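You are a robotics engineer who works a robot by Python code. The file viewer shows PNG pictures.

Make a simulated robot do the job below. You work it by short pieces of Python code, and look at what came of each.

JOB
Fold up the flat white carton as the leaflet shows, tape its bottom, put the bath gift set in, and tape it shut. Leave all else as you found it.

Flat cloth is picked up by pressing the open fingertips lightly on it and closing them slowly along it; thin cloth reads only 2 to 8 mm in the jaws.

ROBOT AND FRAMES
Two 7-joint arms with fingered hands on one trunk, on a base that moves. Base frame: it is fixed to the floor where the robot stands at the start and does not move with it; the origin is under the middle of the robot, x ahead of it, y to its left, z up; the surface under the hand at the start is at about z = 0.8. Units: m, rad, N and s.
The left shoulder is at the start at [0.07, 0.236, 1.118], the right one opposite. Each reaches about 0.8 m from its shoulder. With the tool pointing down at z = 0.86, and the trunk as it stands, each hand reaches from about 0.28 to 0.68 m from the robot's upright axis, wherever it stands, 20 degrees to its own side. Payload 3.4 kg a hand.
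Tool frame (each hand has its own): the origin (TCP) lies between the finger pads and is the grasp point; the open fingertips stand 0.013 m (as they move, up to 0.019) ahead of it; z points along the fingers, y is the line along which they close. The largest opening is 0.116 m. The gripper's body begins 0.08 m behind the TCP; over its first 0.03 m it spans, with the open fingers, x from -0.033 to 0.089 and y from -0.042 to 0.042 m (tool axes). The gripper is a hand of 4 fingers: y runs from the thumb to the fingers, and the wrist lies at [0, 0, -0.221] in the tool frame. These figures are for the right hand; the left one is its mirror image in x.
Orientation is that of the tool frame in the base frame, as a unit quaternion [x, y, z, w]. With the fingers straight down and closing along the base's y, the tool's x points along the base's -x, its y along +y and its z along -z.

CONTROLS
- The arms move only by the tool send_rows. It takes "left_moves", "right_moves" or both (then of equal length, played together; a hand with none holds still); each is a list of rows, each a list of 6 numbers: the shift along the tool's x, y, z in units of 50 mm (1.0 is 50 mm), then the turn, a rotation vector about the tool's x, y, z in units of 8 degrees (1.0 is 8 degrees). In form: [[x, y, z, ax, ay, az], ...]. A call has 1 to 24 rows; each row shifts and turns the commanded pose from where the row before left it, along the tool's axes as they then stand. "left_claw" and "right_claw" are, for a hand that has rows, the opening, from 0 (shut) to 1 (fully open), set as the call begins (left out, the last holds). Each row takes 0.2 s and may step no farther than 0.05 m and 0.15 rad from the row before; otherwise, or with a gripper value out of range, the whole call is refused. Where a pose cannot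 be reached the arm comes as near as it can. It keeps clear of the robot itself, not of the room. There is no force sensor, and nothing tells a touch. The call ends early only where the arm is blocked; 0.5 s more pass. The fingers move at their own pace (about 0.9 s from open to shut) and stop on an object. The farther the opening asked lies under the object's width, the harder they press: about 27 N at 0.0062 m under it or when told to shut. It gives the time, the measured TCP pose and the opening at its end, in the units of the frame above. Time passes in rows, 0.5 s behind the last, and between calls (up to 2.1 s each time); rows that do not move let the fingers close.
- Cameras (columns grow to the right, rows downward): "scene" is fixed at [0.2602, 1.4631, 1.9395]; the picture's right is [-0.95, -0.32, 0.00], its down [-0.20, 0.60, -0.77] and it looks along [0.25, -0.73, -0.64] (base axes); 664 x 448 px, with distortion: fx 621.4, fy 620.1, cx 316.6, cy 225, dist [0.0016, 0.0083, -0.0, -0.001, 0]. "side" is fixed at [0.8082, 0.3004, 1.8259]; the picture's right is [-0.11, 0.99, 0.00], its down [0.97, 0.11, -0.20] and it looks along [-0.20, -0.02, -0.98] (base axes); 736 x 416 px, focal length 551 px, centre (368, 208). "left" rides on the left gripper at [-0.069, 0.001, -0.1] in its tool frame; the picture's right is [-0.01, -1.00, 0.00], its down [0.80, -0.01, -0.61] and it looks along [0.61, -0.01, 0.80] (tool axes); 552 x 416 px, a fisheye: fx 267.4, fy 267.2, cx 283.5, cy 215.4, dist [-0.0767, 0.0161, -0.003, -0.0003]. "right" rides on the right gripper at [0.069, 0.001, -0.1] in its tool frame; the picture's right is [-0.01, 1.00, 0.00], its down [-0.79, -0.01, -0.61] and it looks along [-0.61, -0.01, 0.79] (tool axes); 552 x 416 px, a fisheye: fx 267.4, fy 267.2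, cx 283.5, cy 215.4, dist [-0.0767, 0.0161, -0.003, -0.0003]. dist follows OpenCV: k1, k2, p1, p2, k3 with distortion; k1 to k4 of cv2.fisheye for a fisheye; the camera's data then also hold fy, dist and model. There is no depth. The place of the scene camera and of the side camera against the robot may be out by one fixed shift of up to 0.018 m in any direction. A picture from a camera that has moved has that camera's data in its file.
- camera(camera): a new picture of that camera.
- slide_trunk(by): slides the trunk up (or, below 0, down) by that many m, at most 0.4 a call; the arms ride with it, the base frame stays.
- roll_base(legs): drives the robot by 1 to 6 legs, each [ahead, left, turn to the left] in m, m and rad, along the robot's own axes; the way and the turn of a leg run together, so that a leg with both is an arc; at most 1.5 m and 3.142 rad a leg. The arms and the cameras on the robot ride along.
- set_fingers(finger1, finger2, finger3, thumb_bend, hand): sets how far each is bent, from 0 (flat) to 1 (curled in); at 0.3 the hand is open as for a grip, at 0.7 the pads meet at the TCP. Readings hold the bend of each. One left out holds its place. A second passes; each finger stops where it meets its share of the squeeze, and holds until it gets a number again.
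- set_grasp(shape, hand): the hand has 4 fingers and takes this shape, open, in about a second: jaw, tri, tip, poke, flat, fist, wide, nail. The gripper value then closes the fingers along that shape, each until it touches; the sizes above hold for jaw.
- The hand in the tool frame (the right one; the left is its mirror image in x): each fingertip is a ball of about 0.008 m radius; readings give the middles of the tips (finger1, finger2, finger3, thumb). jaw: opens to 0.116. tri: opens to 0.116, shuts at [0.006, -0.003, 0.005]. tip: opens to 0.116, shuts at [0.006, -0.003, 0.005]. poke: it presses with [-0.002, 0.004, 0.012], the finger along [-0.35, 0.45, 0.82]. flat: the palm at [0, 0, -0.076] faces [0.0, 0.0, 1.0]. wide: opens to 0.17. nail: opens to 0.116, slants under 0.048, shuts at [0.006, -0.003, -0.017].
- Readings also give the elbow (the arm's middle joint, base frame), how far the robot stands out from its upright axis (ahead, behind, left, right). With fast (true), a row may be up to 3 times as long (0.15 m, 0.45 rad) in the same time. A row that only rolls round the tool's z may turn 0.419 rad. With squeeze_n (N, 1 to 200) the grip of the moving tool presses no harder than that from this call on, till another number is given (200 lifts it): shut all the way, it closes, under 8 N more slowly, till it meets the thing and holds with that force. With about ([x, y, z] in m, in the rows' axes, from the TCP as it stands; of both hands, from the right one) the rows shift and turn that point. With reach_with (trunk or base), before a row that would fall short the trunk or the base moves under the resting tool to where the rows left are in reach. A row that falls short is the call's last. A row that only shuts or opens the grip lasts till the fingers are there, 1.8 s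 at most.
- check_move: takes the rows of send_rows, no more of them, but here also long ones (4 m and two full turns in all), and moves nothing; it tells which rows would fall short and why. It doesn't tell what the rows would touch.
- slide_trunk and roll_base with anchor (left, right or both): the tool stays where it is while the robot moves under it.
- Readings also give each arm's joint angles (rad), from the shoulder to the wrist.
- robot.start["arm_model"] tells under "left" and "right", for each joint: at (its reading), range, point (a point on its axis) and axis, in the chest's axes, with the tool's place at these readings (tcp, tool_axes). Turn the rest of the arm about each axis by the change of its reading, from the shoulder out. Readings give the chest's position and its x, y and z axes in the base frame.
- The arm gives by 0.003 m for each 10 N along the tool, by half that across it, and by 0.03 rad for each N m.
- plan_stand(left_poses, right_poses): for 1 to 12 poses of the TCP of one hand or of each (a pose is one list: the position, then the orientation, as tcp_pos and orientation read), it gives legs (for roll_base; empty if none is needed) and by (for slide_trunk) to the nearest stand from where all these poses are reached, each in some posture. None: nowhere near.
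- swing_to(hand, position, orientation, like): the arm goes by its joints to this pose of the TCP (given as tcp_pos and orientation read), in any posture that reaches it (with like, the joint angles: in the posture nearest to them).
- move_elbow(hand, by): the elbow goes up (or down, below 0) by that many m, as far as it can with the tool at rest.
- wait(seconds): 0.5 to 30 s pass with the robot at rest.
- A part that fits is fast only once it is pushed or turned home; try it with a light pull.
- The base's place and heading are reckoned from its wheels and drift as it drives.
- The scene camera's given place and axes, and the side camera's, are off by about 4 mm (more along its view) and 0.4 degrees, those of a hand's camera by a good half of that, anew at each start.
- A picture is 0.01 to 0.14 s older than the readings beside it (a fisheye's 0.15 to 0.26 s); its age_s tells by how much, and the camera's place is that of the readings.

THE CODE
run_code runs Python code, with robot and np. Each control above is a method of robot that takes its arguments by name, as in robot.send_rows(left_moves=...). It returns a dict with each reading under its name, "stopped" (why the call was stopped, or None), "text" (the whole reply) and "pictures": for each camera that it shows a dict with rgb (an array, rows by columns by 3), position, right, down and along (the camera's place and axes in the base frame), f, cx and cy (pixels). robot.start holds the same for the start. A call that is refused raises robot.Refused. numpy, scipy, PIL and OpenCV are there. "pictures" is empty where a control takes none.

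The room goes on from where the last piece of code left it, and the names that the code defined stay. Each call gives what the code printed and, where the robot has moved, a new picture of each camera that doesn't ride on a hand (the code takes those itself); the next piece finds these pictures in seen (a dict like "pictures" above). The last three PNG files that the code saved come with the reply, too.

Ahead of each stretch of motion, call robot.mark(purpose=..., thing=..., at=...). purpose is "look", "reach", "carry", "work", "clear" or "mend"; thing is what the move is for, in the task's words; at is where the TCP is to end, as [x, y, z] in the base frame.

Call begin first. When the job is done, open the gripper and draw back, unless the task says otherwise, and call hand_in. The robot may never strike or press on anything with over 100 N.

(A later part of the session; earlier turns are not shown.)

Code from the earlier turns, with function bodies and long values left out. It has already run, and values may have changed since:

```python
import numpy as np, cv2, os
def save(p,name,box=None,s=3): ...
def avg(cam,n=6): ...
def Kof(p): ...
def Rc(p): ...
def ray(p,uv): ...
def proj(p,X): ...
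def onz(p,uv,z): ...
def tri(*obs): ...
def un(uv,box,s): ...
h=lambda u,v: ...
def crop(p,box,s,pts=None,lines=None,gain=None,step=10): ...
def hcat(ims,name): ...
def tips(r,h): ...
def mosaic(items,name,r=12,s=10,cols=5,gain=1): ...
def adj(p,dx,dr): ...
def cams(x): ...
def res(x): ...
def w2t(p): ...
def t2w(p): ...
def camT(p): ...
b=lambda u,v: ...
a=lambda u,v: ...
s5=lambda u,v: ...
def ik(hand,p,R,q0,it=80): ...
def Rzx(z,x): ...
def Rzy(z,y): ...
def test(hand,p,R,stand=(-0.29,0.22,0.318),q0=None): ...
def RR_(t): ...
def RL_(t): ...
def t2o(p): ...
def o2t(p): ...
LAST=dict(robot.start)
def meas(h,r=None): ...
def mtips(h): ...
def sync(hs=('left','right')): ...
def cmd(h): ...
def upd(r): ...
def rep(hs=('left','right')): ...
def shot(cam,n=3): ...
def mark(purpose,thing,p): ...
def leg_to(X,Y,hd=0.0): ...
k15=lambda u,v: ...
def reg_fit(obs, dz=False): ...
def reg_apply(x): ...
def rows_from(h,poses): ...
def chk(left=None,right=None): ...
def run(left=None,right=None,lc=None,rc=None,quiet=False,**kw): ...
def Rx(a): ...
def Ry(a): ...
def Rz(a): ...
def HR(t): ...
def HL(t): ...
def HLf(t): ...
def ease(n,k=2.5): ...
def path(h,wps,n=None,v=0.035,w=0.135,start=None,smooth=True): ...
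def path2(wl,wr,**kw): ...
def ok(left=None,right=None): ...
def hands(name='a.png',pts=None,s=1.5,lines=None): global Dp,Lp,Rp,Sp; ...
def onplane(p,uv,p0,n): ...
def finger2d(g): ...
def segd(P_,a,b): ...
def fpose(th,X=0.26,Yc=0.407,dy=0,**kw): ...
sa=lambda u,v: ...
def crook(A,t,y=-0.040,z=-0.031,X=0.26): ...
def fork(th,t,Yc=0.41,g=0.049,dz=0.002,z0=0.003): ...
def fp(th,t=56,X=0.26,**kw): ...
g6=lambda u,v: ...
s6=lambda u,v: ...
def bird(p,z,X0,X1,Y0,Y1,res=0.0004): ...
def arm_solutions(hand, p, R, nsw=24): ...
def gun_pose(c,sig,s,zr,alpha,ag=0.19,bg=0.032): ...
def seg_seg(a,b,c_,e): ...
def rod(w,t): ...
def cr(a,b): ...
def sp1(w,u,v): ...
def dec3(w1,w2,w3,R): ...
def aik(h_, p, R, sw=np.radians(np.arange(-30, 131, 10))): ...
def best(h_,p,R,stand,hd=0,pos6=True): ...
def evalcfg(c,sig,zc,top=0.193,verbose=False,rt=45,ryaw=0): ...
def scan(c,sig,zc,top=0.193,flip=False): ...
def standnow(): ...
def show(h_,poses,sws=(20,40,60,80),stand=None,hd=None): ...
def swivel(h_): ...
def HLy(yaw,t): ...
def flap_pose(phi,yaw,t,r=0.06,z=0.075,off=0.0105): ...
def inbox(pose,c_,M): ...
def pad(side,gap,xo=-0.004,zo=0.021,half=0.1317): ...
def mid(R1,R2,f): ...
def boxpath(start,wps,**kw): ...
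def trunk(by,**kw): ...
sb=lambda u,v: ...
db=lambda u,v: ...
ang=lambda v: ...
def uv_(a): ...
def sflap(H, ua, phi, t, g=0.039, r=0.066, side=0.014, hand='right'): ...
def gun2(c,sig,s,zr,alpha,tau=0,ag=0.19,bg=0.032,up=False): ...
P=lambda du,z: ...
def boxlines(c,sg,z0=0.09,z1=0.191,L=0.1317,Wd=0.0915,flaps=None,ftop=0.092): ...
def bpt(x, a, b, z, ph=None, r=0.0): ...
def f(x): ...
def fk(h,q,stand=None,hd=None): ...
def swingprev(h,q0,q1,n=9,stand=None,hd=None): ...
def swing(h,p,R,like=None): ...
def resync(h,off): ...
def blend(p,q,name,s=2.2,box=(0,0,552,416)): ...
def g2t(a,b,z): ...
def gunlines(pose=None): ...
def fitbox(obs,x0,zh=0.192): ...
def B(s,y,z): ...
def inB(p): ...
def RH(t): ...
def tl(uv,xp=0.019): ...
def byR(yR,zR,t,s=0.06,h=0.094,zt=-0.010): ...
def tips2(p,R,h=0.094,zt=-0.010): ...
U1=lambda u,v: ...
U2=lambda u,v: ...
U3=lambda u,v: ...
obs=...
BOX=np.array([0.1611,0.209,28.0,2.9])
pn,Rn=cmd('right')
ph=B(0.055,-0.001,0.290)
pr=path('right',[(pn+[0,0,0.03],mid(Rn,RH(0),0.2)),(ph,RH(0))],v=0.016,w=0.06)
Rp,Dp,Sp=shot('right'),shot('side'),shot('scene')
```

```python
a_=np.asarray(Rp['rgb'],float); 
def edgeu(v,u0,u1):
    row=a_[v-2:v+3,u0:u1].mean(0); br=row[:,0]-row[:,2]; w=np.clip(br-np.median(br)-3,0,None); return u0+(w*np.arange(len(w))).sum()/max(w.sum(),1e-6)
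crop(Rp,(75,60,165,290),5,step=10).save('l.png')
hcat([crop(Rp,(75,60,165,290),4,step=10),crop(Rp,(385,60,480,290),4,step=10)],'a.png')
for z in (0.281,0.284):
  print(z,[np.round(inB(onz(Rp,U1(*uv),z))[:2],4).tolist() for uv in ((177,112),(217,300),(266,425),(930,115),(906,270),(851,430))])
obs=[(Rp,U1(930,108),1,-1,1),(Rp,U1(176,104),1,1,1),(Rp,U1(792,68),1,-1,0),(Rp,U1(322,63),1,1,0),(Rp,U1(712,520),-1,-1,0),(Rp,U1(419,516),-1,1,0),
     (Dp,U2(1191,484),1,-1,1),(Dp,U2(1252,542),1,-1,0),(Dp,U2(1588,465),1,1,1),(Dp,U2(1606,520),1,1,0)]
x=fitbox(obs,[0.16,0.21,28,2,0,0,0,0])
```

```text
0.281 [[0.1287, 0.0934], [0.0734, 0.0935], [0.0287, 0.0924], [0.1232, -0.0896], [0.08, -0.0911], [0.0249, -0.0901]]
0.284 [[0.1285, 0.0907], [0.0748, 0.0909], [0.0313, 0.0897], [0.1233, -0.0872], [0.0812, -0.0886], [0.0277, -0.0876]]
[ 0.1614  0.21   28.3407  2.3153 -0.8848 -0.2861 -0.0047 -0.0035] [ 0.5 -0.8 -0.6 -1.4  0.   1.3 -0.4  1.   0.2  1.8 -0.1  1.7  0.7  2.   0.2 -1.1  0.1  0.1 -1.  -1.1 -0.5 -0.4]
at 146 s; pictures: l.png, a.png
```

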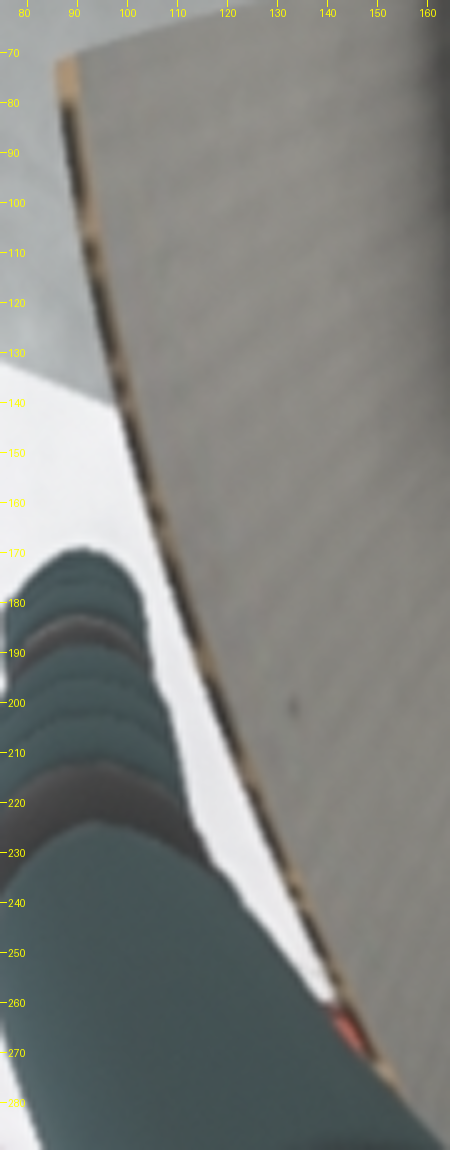

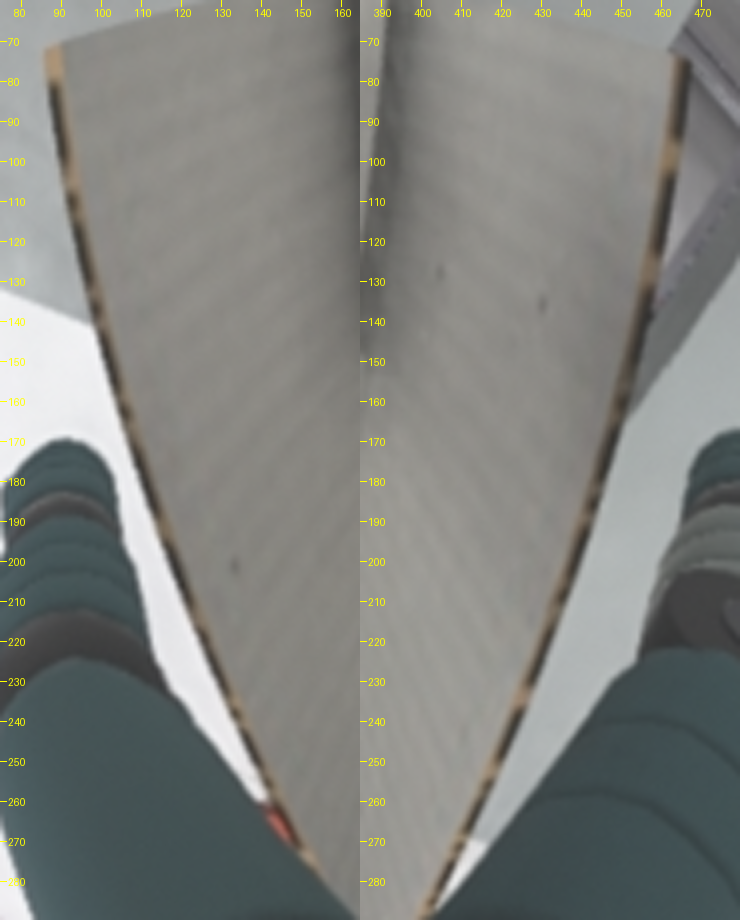

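```python
pc=B(0.055,0.003,0.2752)
pr=path('right',[(B(0.055,0.003,0.284),RH(0)),(pc,RH(0))],n=4)
mark('work','carton: long flaps',pc)
r=run(None,pr); print(np.round(inB(mtips('right')),4))
Ra=shot('right')
r=run(None,[(pc,RH(0))]*3,rc=0.78); print(np.round(inB(mtips('right')),4),LAST['right_bend'])
Rp,Dp,Sp=shot('right'),shot('side'),shot('scene')
hcat([crop(Ra,(0,20,552,340),1.5,step=20),crop(Rp,(0,20,552,340),1.5,step=20,pts=mtips('right'))],'a.png')
```

```text
right tcp [0.2079 0.2374 0.2754] err mm [-0.4 -0.   0.2] rot deg [ 0.  -0.1  0. ] gap 0.169 q [ 1.49  0.26 -1.34  1.43 -1.68  1.77 -0.9 ] elbow [ 0.06 -0.02  0.44]
t 147.2 stopped None base [-0.286  0.25 ] chest z 0.455
[[ 0.074  -0.0905  0.2884]
 [ 0.0358 -0.0919  0.2896]
 [ 0.0353  0.0986  0.2892]
 [ 0.0743  0.0973  0.2887]]
right tcp [0.2074 0.238  0.2803] err mm [-0.9  0.5  5.1] rot deg [-0.3 -0.4  0. ] gap 0.1512 q [ 1.5   0.25 -1.34  1.42 -1.68  1.78 -0.9 ] elbow [ 0.06 -0.03  0.44]
t 148.5 stopped None base [-0.286  0.25 ] chest z 0.455
[[ 0.0733 -0.0802  0.2879]
 [ 0.0358 -0.0794  0.2882]
 [ 0.0354  0.087   0.2844]
 [ 0.0727  0.087   0.2858]] [0.1, 0.1, 0.11, 0.31]
at 149 s; pictures: scene, side, a.png
```

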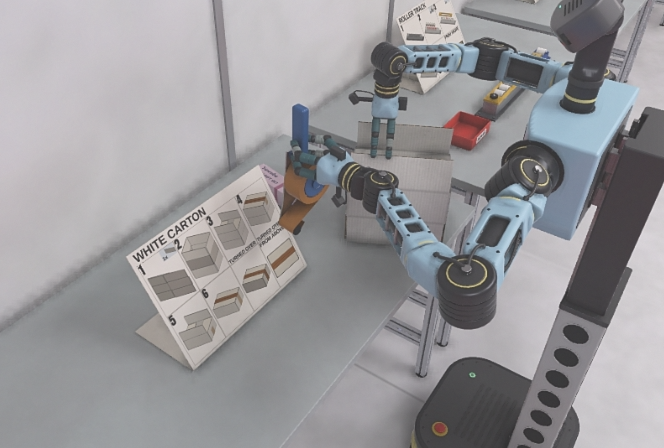

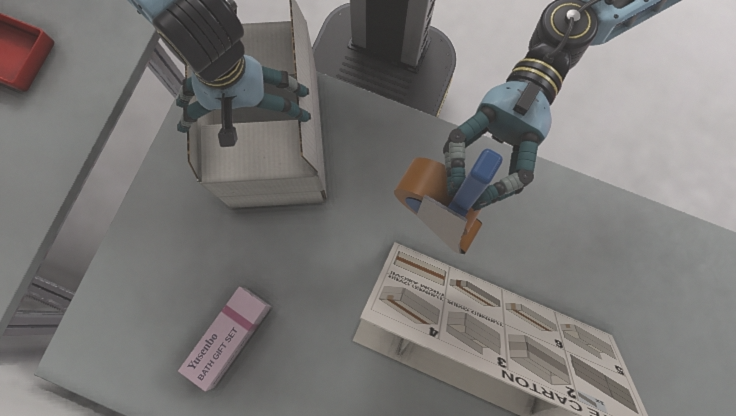

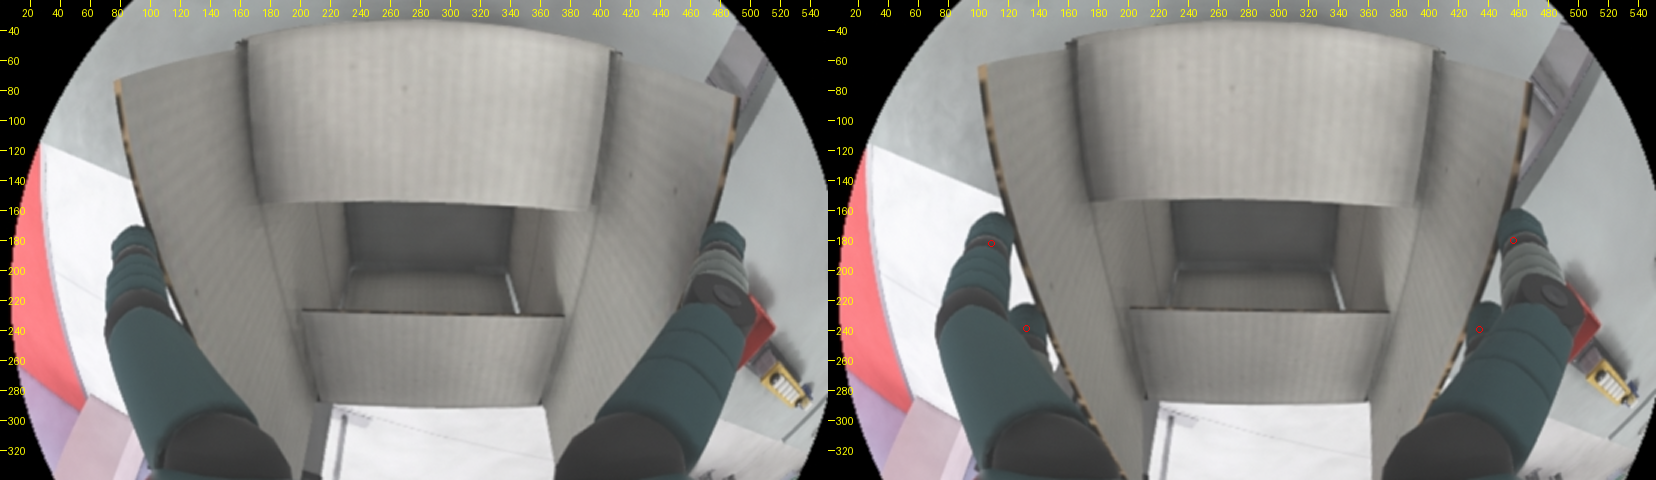

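```python
pc2=B(0.055,0.003,0.2785)
r=run(None,[(pc,RH(0)),((pc+pc2)/2,RH(0))]+[(pc2,RH(0))]*4,rc=0.5); print(np.round(inB(mtips('right')),4),LAST['right_bend'])
Rp,Dp,Sp=shot('right'),shot('side'),shot('scene')
hcat([crop(Rp,(0,20,552,340),2,step=20,pts=mtips('right')),crop(Dp,(150,0,350,230),3.0,step=20,pts=mtips('right'))],'a.png')
```

```text
right tcp [0.2077 0.2383 0.2809] err mm [-0.5  0.8  2.4] rot deg [-0.4 -0.4  0. ] gap 0.145 q [ 1.51  0.25 -1.33  1.42 -1.68  1.78 -0.9 ] elbow [ 0.06 -0.03  0.44]
t 149.9 stopped None base [-0.286  0.25 ] chest z 0.454
[[ 0.0741 -0.0758  0.2869]
 [ 0.0355 -0.0766  0.2864]
 [ 0.0357  0.0834  0.2846]
 [ 0.074   0.083   0.2842]] [0.14, 0.14, 0.16, 0.32]
at 150 s; pictures: scene, side, a.png
```

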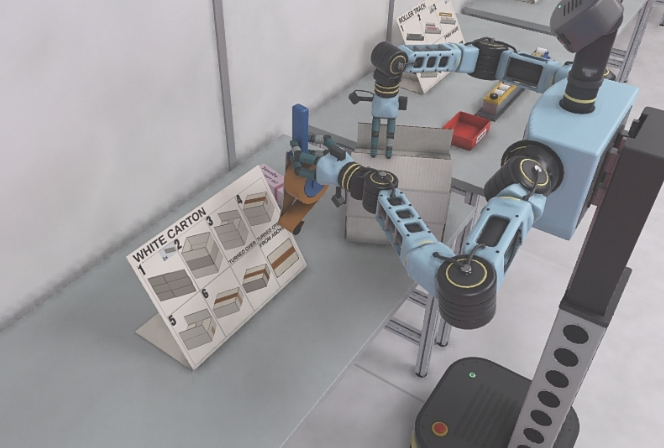

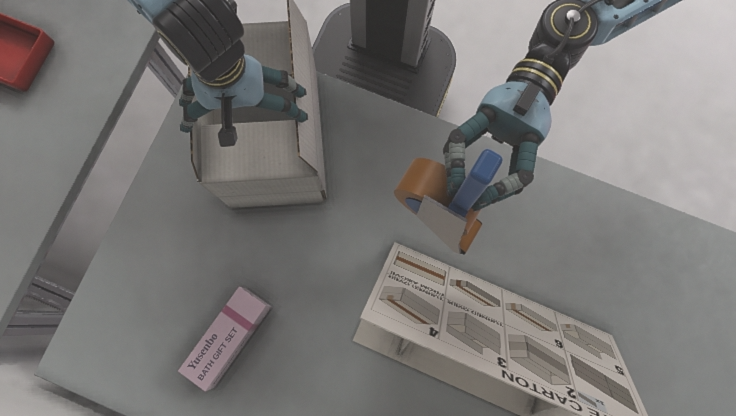

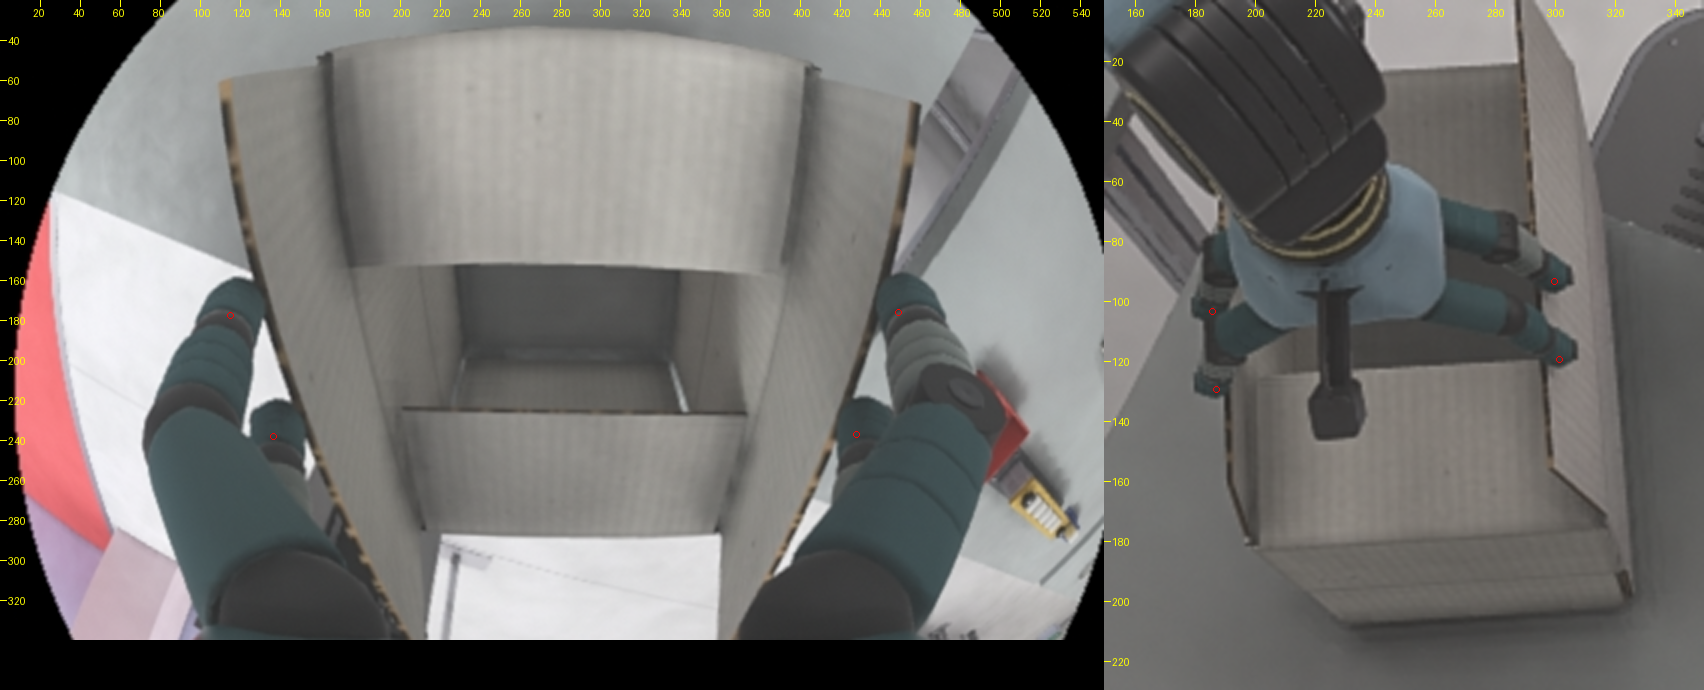

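```python
pr=path('right',[(B(0.055,0.003,0.273),RH(0))],n=5)
r=run(None,pr,rc=0.5); print(np.round(inB(mtips('right')),4),LAST['right_bend'])
Rp,Dp,Sp=shot('right'),shot('side'),shot('scene')
hcat([crop(Rp,(0,20,552,340),2,step=20,pts=mtips('right')),crop(Dp,(150,0,350,230),3.0,step=20,pts=mtips('right'))],'a.png')
```

```text
right tcp [0.2075 0.2377 0.2791] err mm [-0.8  0.2  6.1] rot deg [-0.6 -0.6  0. ] gap 0.1442 q [ 1.5   0.25 -1.34  1.42 -1.68  1.78 -0.9 ] elbow [ 0.06 -0.03  0.44]
t 151.5 stopped None base [-0.286  0.25 ] chest z 0.453
[[ 0.0736 -0.0762  0.2854]
 [ 0.0356 -0.0769  0.2847]
 [ 0.0352  0.083   0.2825]
 [ 0.0735  0.0826  0.2821]] [0.15, 0.15, 0.16, 0.32]
at 152 s; pictures: scene, side, a.png
```

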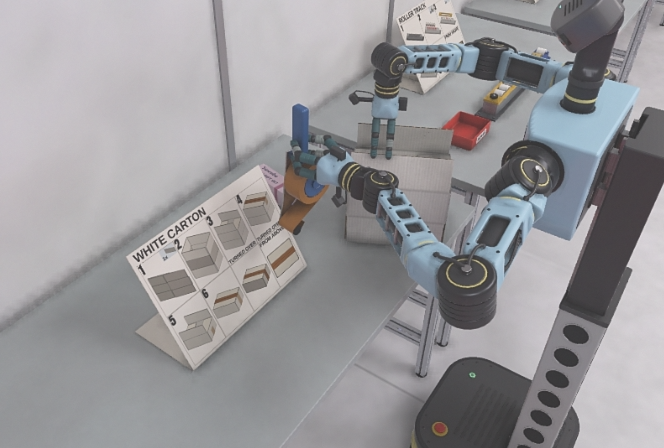

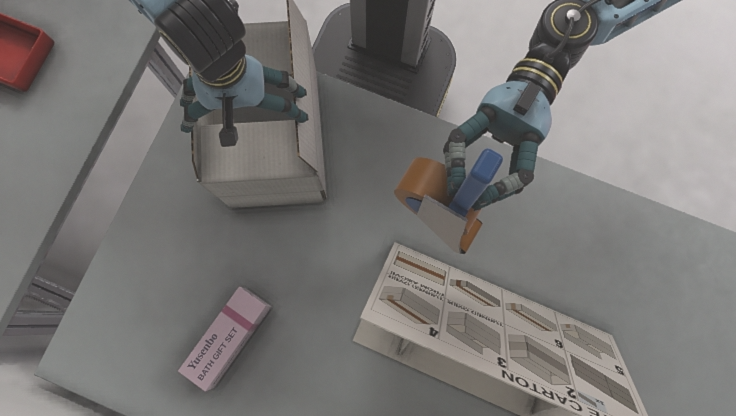

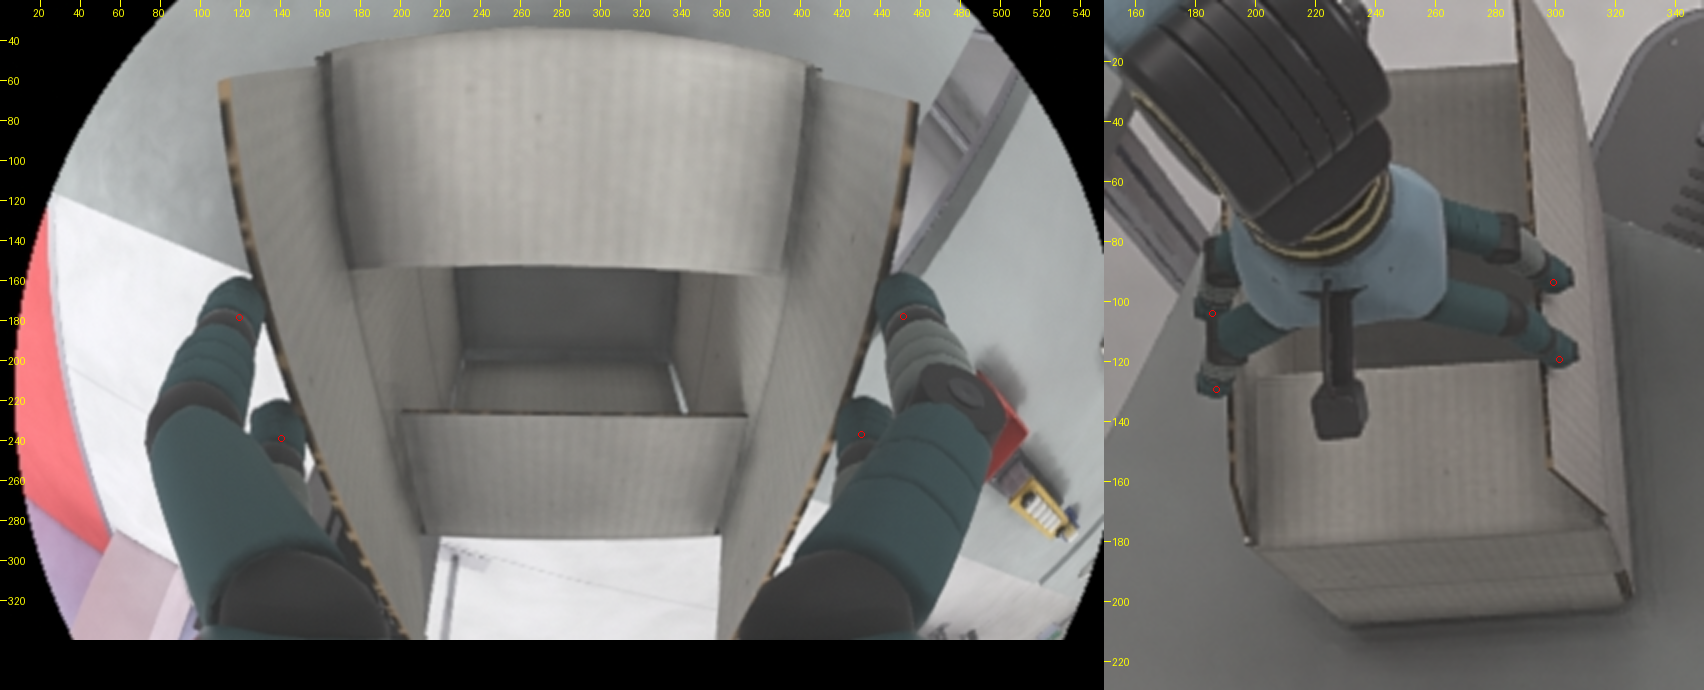

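```python
pr=path('right',[(B(0.055,0.003,0.281),RH(0))],n=4); pr+= [pr[-1]]*3
r=run(None,pr,rc=0.42); print(np.round(inB(mtips('right')),4),LAST['right_bend'])
Rp,Dp,Sp=shot('right'),shot('side'),shot('scene')
hcat([crop(Rp,(0,20,552,340),2,step=20,pts=mtips('right')),crop(Dp,(150,0,350,230),3.0,step=20,pts=mtips('right'))],'a.png')
```

```text
right tcp [0.2086 0.237  0.2825] err mm [ 0.4 -0.5  1.5] rot deg [-0.5 -0.3  0. ] gap 0.1441 q [ 1.51  0.25 -1.33  1.42 -1.68  1.78 -0.9 ] elbow [ 0.06 -0.03  0.45]
t 153.3 stopped None base [-0.286  0.25 ] chest z 0.453
[[ 0.0733 -0.0754  0.2868]
 [ 0.0356 -0.0744  0.2862]
 [ 0.0359  0.08    0.2849]
 [ 0.074   0.0792  0.2845]] [0.18, 0.18, 0.18, 0.32]
at 153 s; pictures: scene, side, a.png
```

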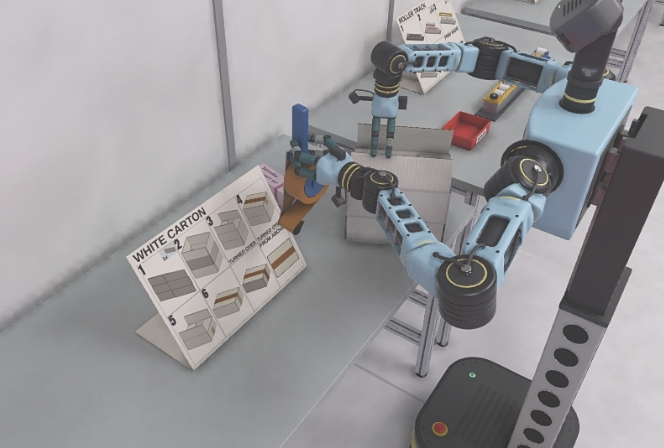

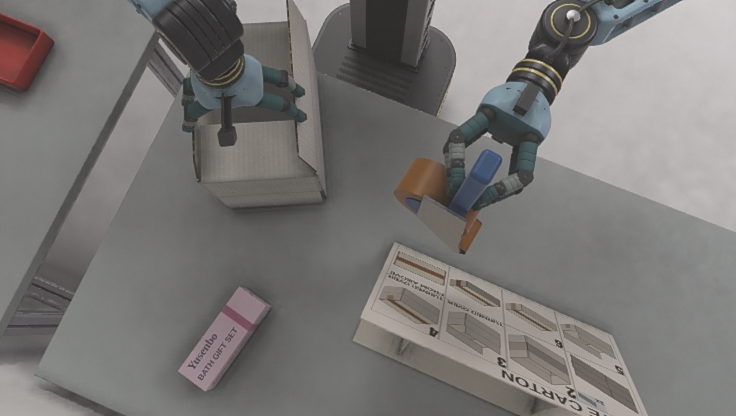

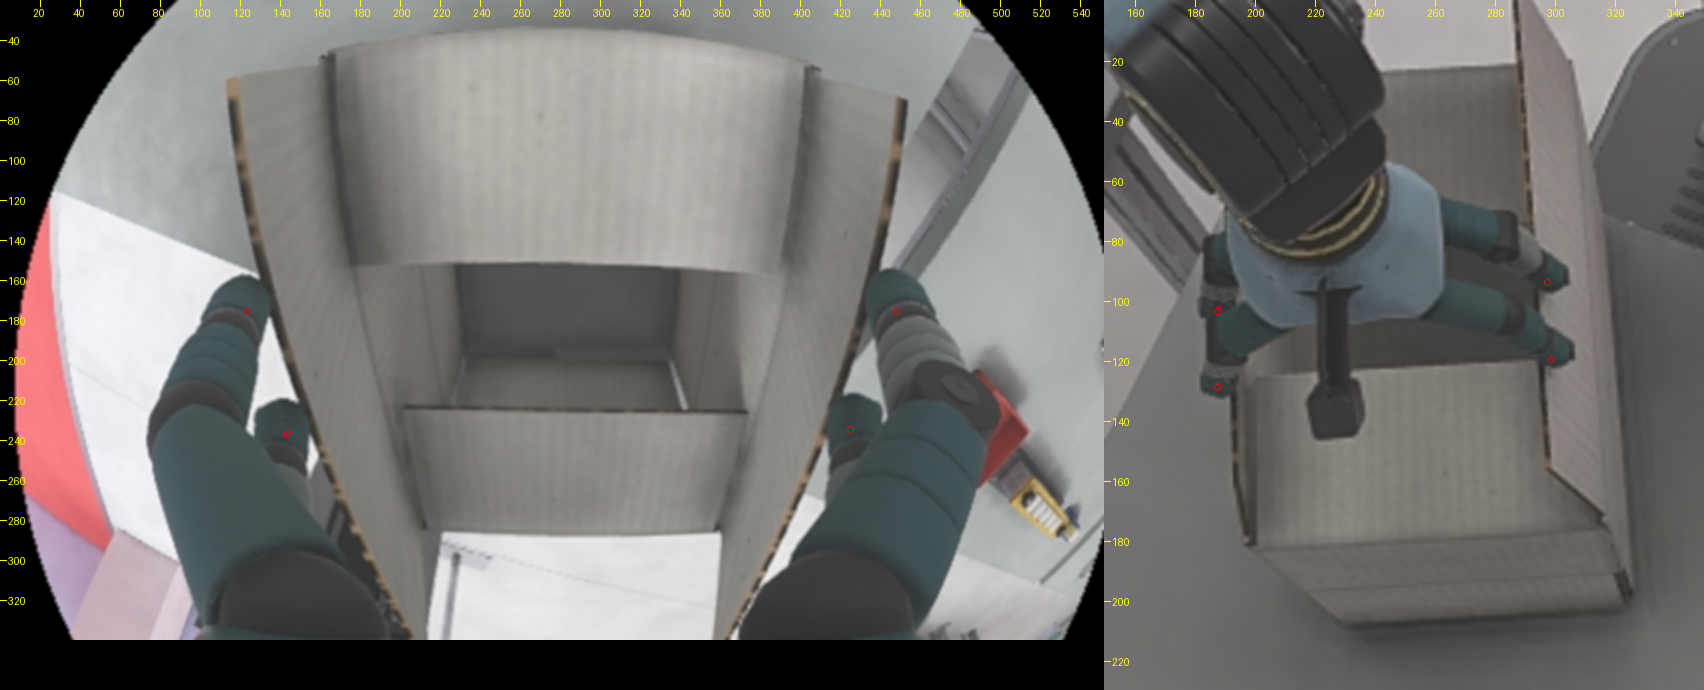

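```python
pr=path('right',[(B(0.055,0.003,0.2795),RH(0))],n=4)
r=run(None,pr,rc=0.46); print(np.round(inB(mtips('right')),4),LAST['right_bend'])
print(r['text'][:1500])
Rp,Dp,Sp=shot('right'),shot('side'),shot('scene')
hcat([crop(Rp,(0,20,552,340),2,step=20,pts=mtips('right')),crop(Dp,(150,0,350,230),3.0,step=20,pts=mtips('right'))],'a.png')
```

```text
right tcp [0.2086 0.237  0.282 ] err mm [ 0.4 -0.5  2.5] rot deg [-0.5 -0.3  0. ] gap 0.144 q [ 1.51  0.25 -1.33  1.42 -1.68  1.78 -0.9 ] elbow [ 0.06 -0.02  0.45]
t 154.5 stopped None base [-0.286  0.25 ] chest z 0.455
[[ 0.0733 -0.0754  0.2863]
 [ 0.0356 -0.0744  0.2857]
 [ 0.0364  0.0793  0.2839]
 [ 0.074   0.0792  0.284 ]] [0.17, 0.18, 0.18, 0.32]
time_s: 154.5
left_tcp_pos: [0.6549, 0.3951, 1.2099]
left_orientation: [0.689, -0.158, 0.689, 0.16]
left_finger_gap: 0.0178
left_shape: jaw
left_bend: [0.65, 0.64, 0.66, 0.64]
left_fingertips: [[-0.0191, 0.0155, 0.0034], [0.019, 0.0173, 0.0041], [0.0186, -0.0149, 0.0038], [-0.0175, -0.0152, 0.0042]]
left_joint angles: [2.026, 1.791, -2.171, 2.433, -0.23, -0.508, 0.059]
left_elbow: [0.2562, 0.7259, 1.2231]
right_tcp_pos: [0.5393, 0.0947, 1.082]
right_orientation: [0.995, 0.099, 0.001, 0.005]
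right_finger_gap: 0.144
right_shape: wide
right_bend: [0.17, 0.18, 0.18, 0.32]
right_fingertips: [[0.0181, 0.0779, -0.0035], [-0.0196, 0.0768, -0.0029], [-0.0187, -0.0769, -0.0027], [0.0189, -0.0767, -0.0028]]
right_joint angles: [1.508, 0.248, -1.333, 1.417, -1.677, 1.782, -0.904]
right_elbow: [0.3211, -0.1091, 1.2468]
right joints allow a turn about the tool's z of: [3.84, -2.094]
trunk travel left (down, up): [-0.762, 0.178]
robot x, y, heading: [0.0696, 0.2489, -0.29]
stands out: [0.581, 0.263, 0.579, 0.343]
chest position: [0.0743, 0.2515, 1.2552]
chest axes: [[0.9595, -0.2816, -0.0016], [0.2816, 0.9595, -0.0015], [0.002, 0.0009, 1.0]]
at 155 s; pictures: scene, side, a.png
```

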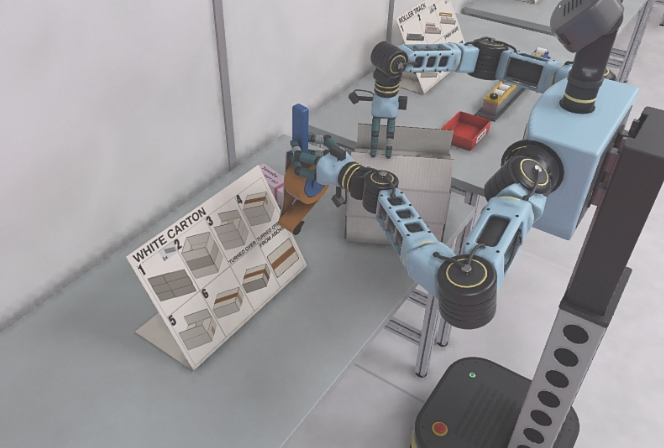

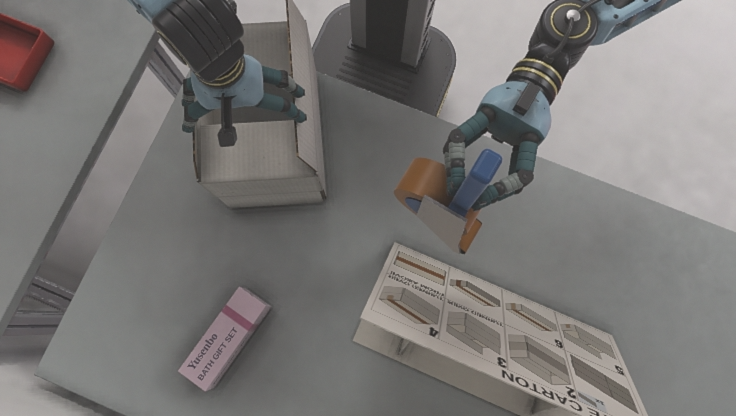

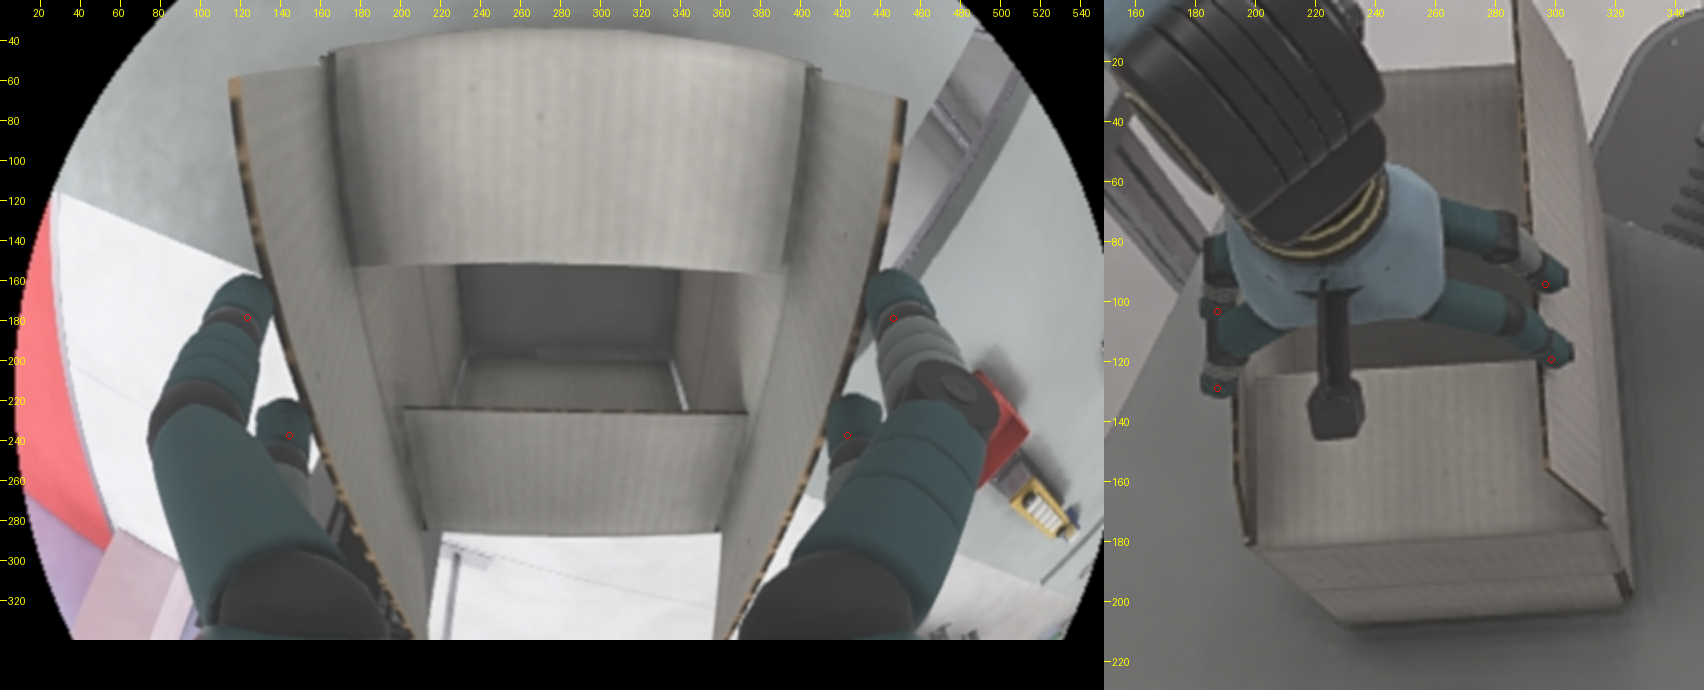

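```python
r=upd(robot.set_grasp(shape='jaw',hand='right')); rep(('right',)); print(np.round(inB(mtips('right')),4),LAST['right_bend'])
Rp,Dp,Sp=shot('right'),shot('side'),shot('scene')
hcat([crop(Rp,(0,20,552,340),2,step=20,pts=mtips('right')),crop(Dp,(150,0,350,230),3.0,step=20,pts=mtips('right'))],'a.png')
```

```text
right tcp [0.2086 0.2389 0.2847] err mm [0.3 1.4 5.2] rot deg [-0.3 -0.4  0. ] gap 0.1161 q [ 1.51  0.25 -1.33  1.42 -1.67  1.78 -0.9 ] elbow [ 0.06 -0.03  0.45]
t 155.4 stopped None base [-0.286  0.25 ] chest z 0.455
[[ 0.0754 -0.0693  0.2841]
 [ 0.037  -0.0686  0.2836]
 [ 0.0369  0.075   0.2817]
 [ 0.0757  0.0755  0.2808]] [0.22, 0.22, 0.24, 0.25]
at 156 s; pictures: scene, side, a.png
```

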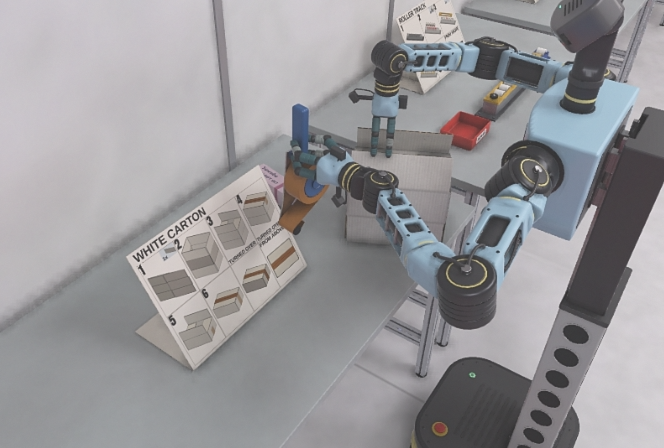

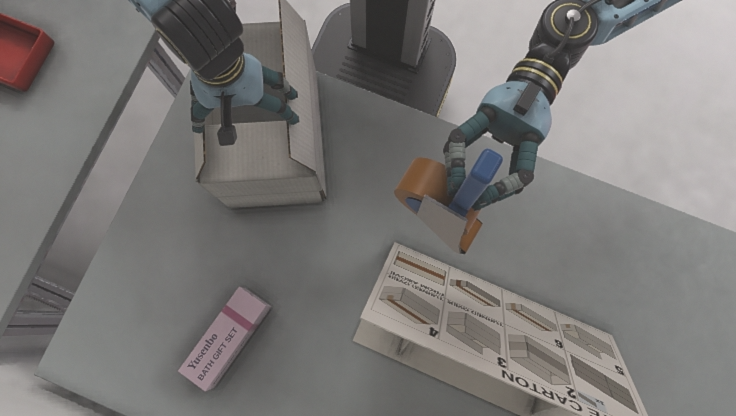

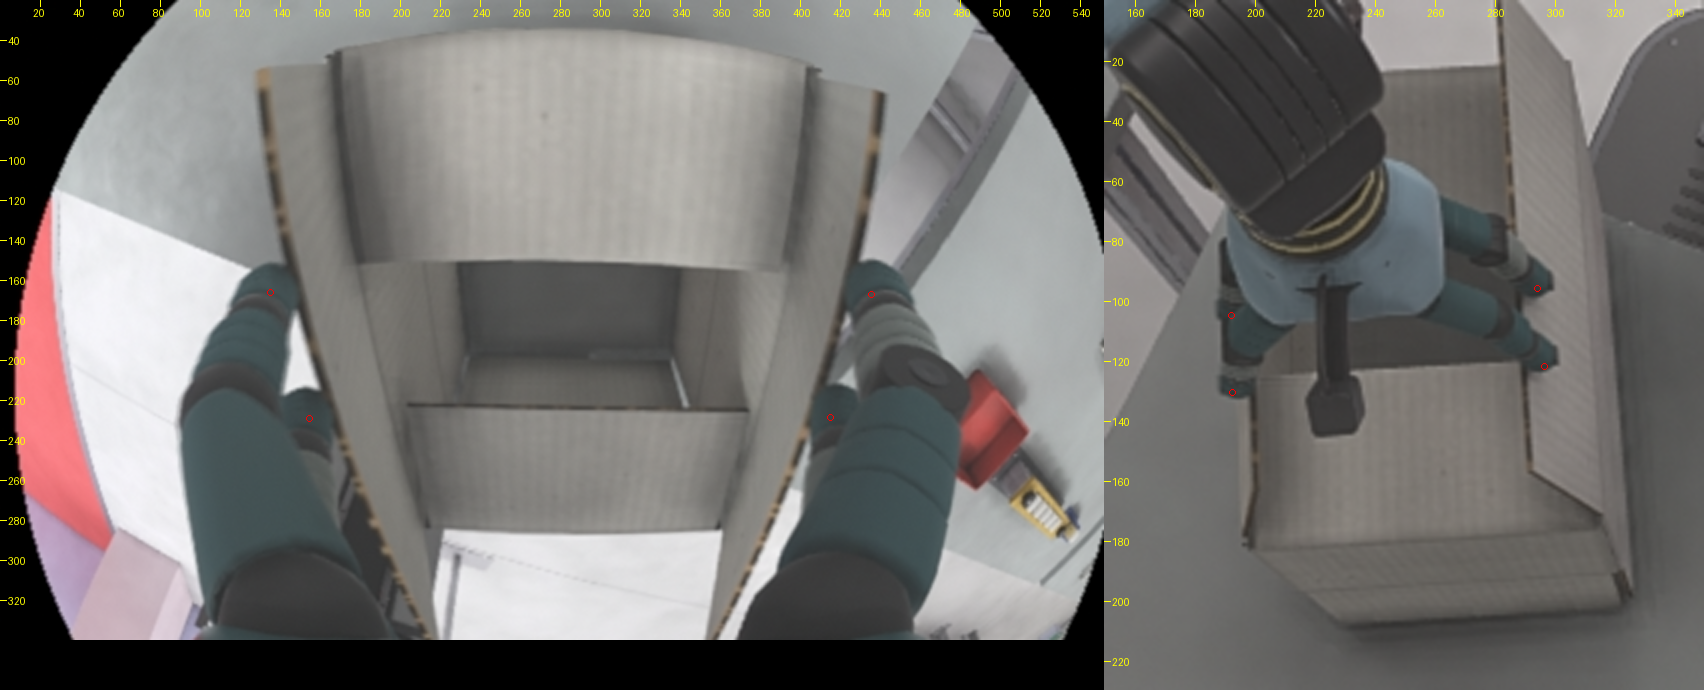

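```python
def flapang(p,uv,side,zh=0.192,L=0.0905):
    o,dd=ray(p,uv); o=inB(o); dd=dd@Rz(BOX[2]); h_=np.array([side*0.09+0.001,zh]); o2=o[1:]-h_; d2=dd[1:]
    A_=d2@d2; B_=o2@d2; C_=o2@o2-L*L; t=(-B_-np.sqrt(B_*B_-A_*C_))/A_; q=o2+t*d2
    return round(np.degrees(np.arctan2(-side*q[0],q[1])),1),np.round(o+t*dd,4)
for uv,sd in (((263,80),1),((303,315),1),((345,460),1),((878,100),-1),((842,315),-1),((800,450),-1)): print(flapang(Rp,U1(*uv),sd))
print(flapang(Dp,U2(1252,500),-1),flapang(Dp,U2(1529,468),1))
crop(Rp,(100,130,470,270),4.4,step=10,pts=mtips('right')).save('a.png')
```

```text
(np.float64(14.9), array([0.1277, 0.0678, 0.2795]))
(np.float64(14.6), array([0.0681, 0.0681, 0.2796]))
(np.float64(13.8), array([0.0196, 0.0694, 0.2799]))
(np.float64(15.5), array([ 0.1224, -0.0648,  0.2792]))
(np.float64(15.2), array([ 0.0666, -0.0652,  0.2793]))
(np.float64(15.2), array([ 0.0209, -0.0652,  0.2793]))
(np.float64(16.1), array([ 0.1263, -0.0638,  0.2789])) (np.float64(17.1), array([0.1235, 0.0643, 0.2785]))
at 156 s; pictures: a.png
```

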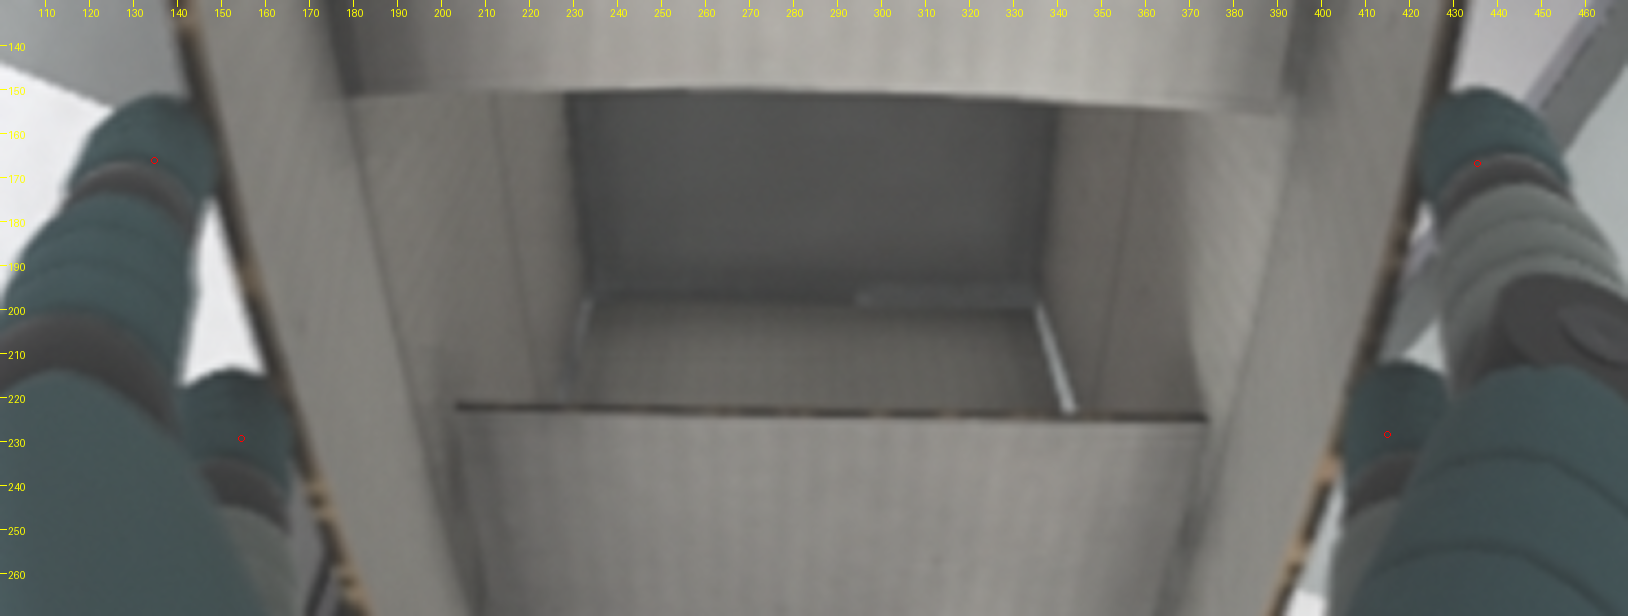

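```python
pr=path('right',[(B(0.055,0.009,0.2755),RH(1.5))],n=5)
r=run(None,pr,rc=0.7); print(np.round(inB(mtips('right')),4),LAST['right_bend'])
Rp,Dp,Sp=shot('right'),shot('side'),shot('scene')
hcat([crop(Rp,(0,20,552,340),2,step=20,pts=mtips('right')),crop(Dp,(150,0,350,230),3.0,step=20,pts=mtips('right'))],'a.png')
```

```text
right tcp [0.2064 0.2419 0.2789] err mm [ 1.  -0.9  3.4] rot deg [-0.2 -0.4  0.2] gap 0.1146 q [ 1.49  0.25 -1.32  1.43 -1.67  1.77 -0.9 ] elbow [ 0.06 -0.02  0.44]
t 157.6 stopped None base [-0.285  0.25 ] chest z 0.454
[[ 0.0751 -0.0521  0.2708]
 [ 0.0366 -0.0507  0.2716]
 [ 0.0364  0.0697  0.2741]
 [ 0.0732  0.0701  0.2734]] [0.34, 0.35, 0.33, 0.31]
at 158 s; pictures: scene, side, a.png
```

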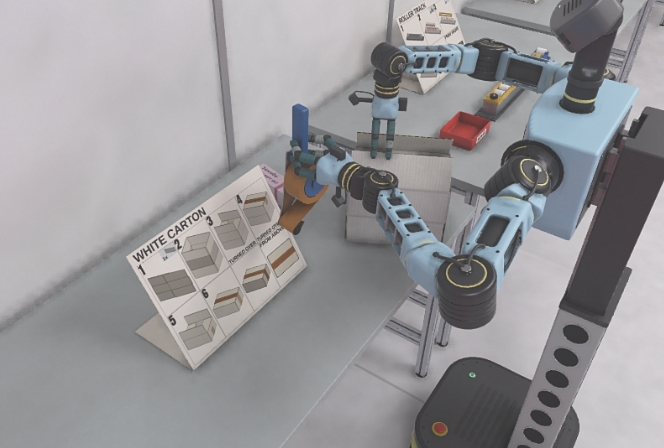

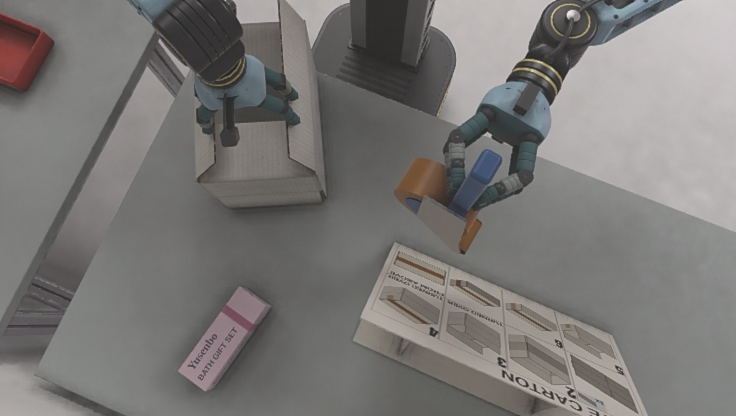

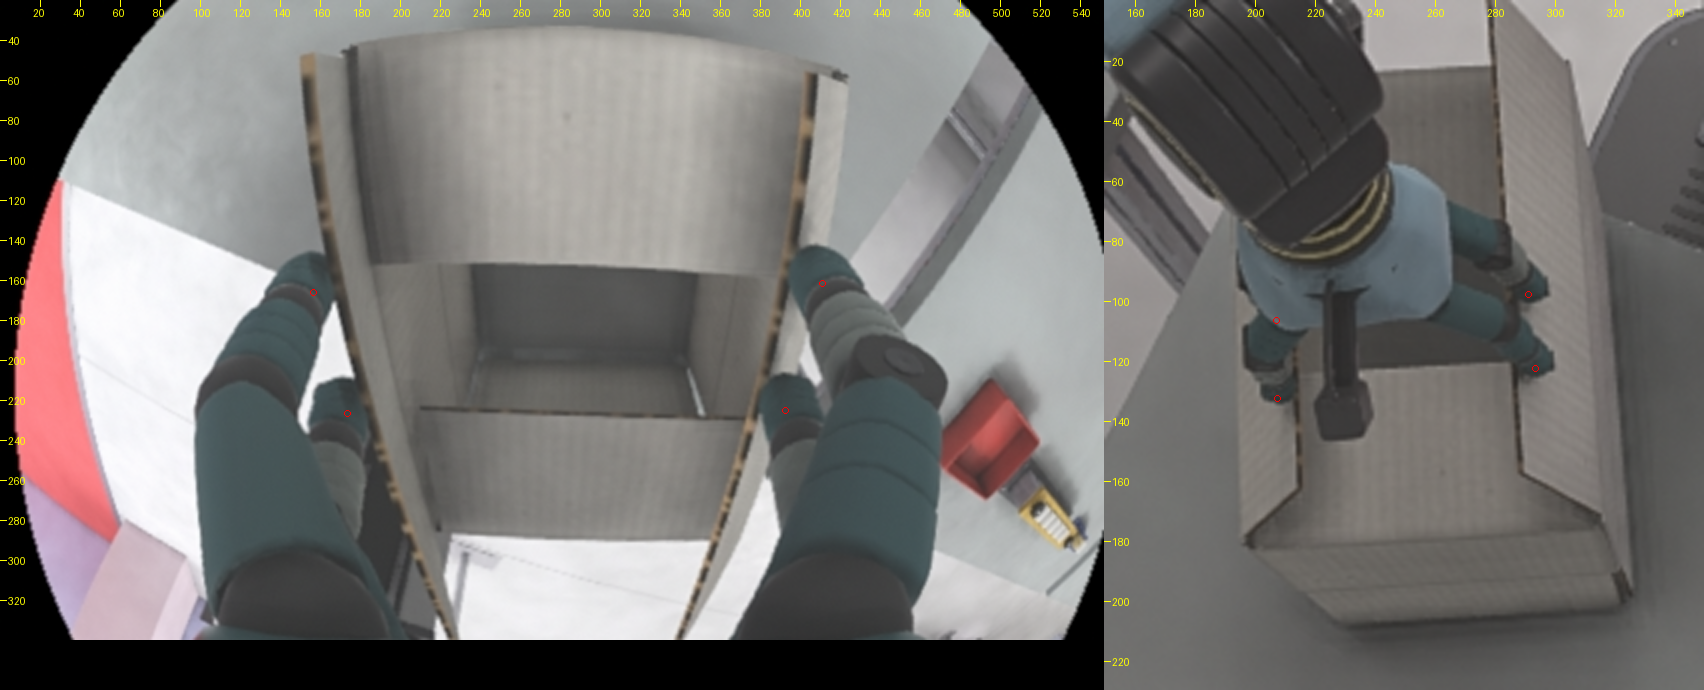

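```python
pr=path('right',[(B(0.055,0.003,0.248),RH(0))],n=6)
r=run(None,pr); print(np.round(inB(mtips('right')),4),LAST['right_bend'])
Rp,Dp,Sp=shot('right'),shot('side'),shot('scene')
hcat([crop(Rp,(0,20,552,340),2,step=20,pts=mtips('right')),crop(Dp,(150,0,350,230),3.0,step=20,pts=mtips('right'))],'a.png')
```

```text
right tcp [0.2083 0.2385 0.2524] err mm [0.  1.  4.4] rot deg [ 0.5 -0.   0.4] gap 0.1149 q [ 1.46  0.27 -1.36  1.44 -1.7   1.72 -0.91] elbow [ 0.06 -0.03  0.43]
t 159.2 stopped None base [-0.286  0.25 ] chest z 0.454
[[ 0.0751 -0.0548  0.2446]
 [ 0.0372 -0.0546  0.2446]
 [ 0.037   0.0669  0.2467]
 [ 0.073   0.0662  0.2462]] [0.35, 0.35, 0.32, 0.3]
at 159 s; pictures: scene, side, a.png
```

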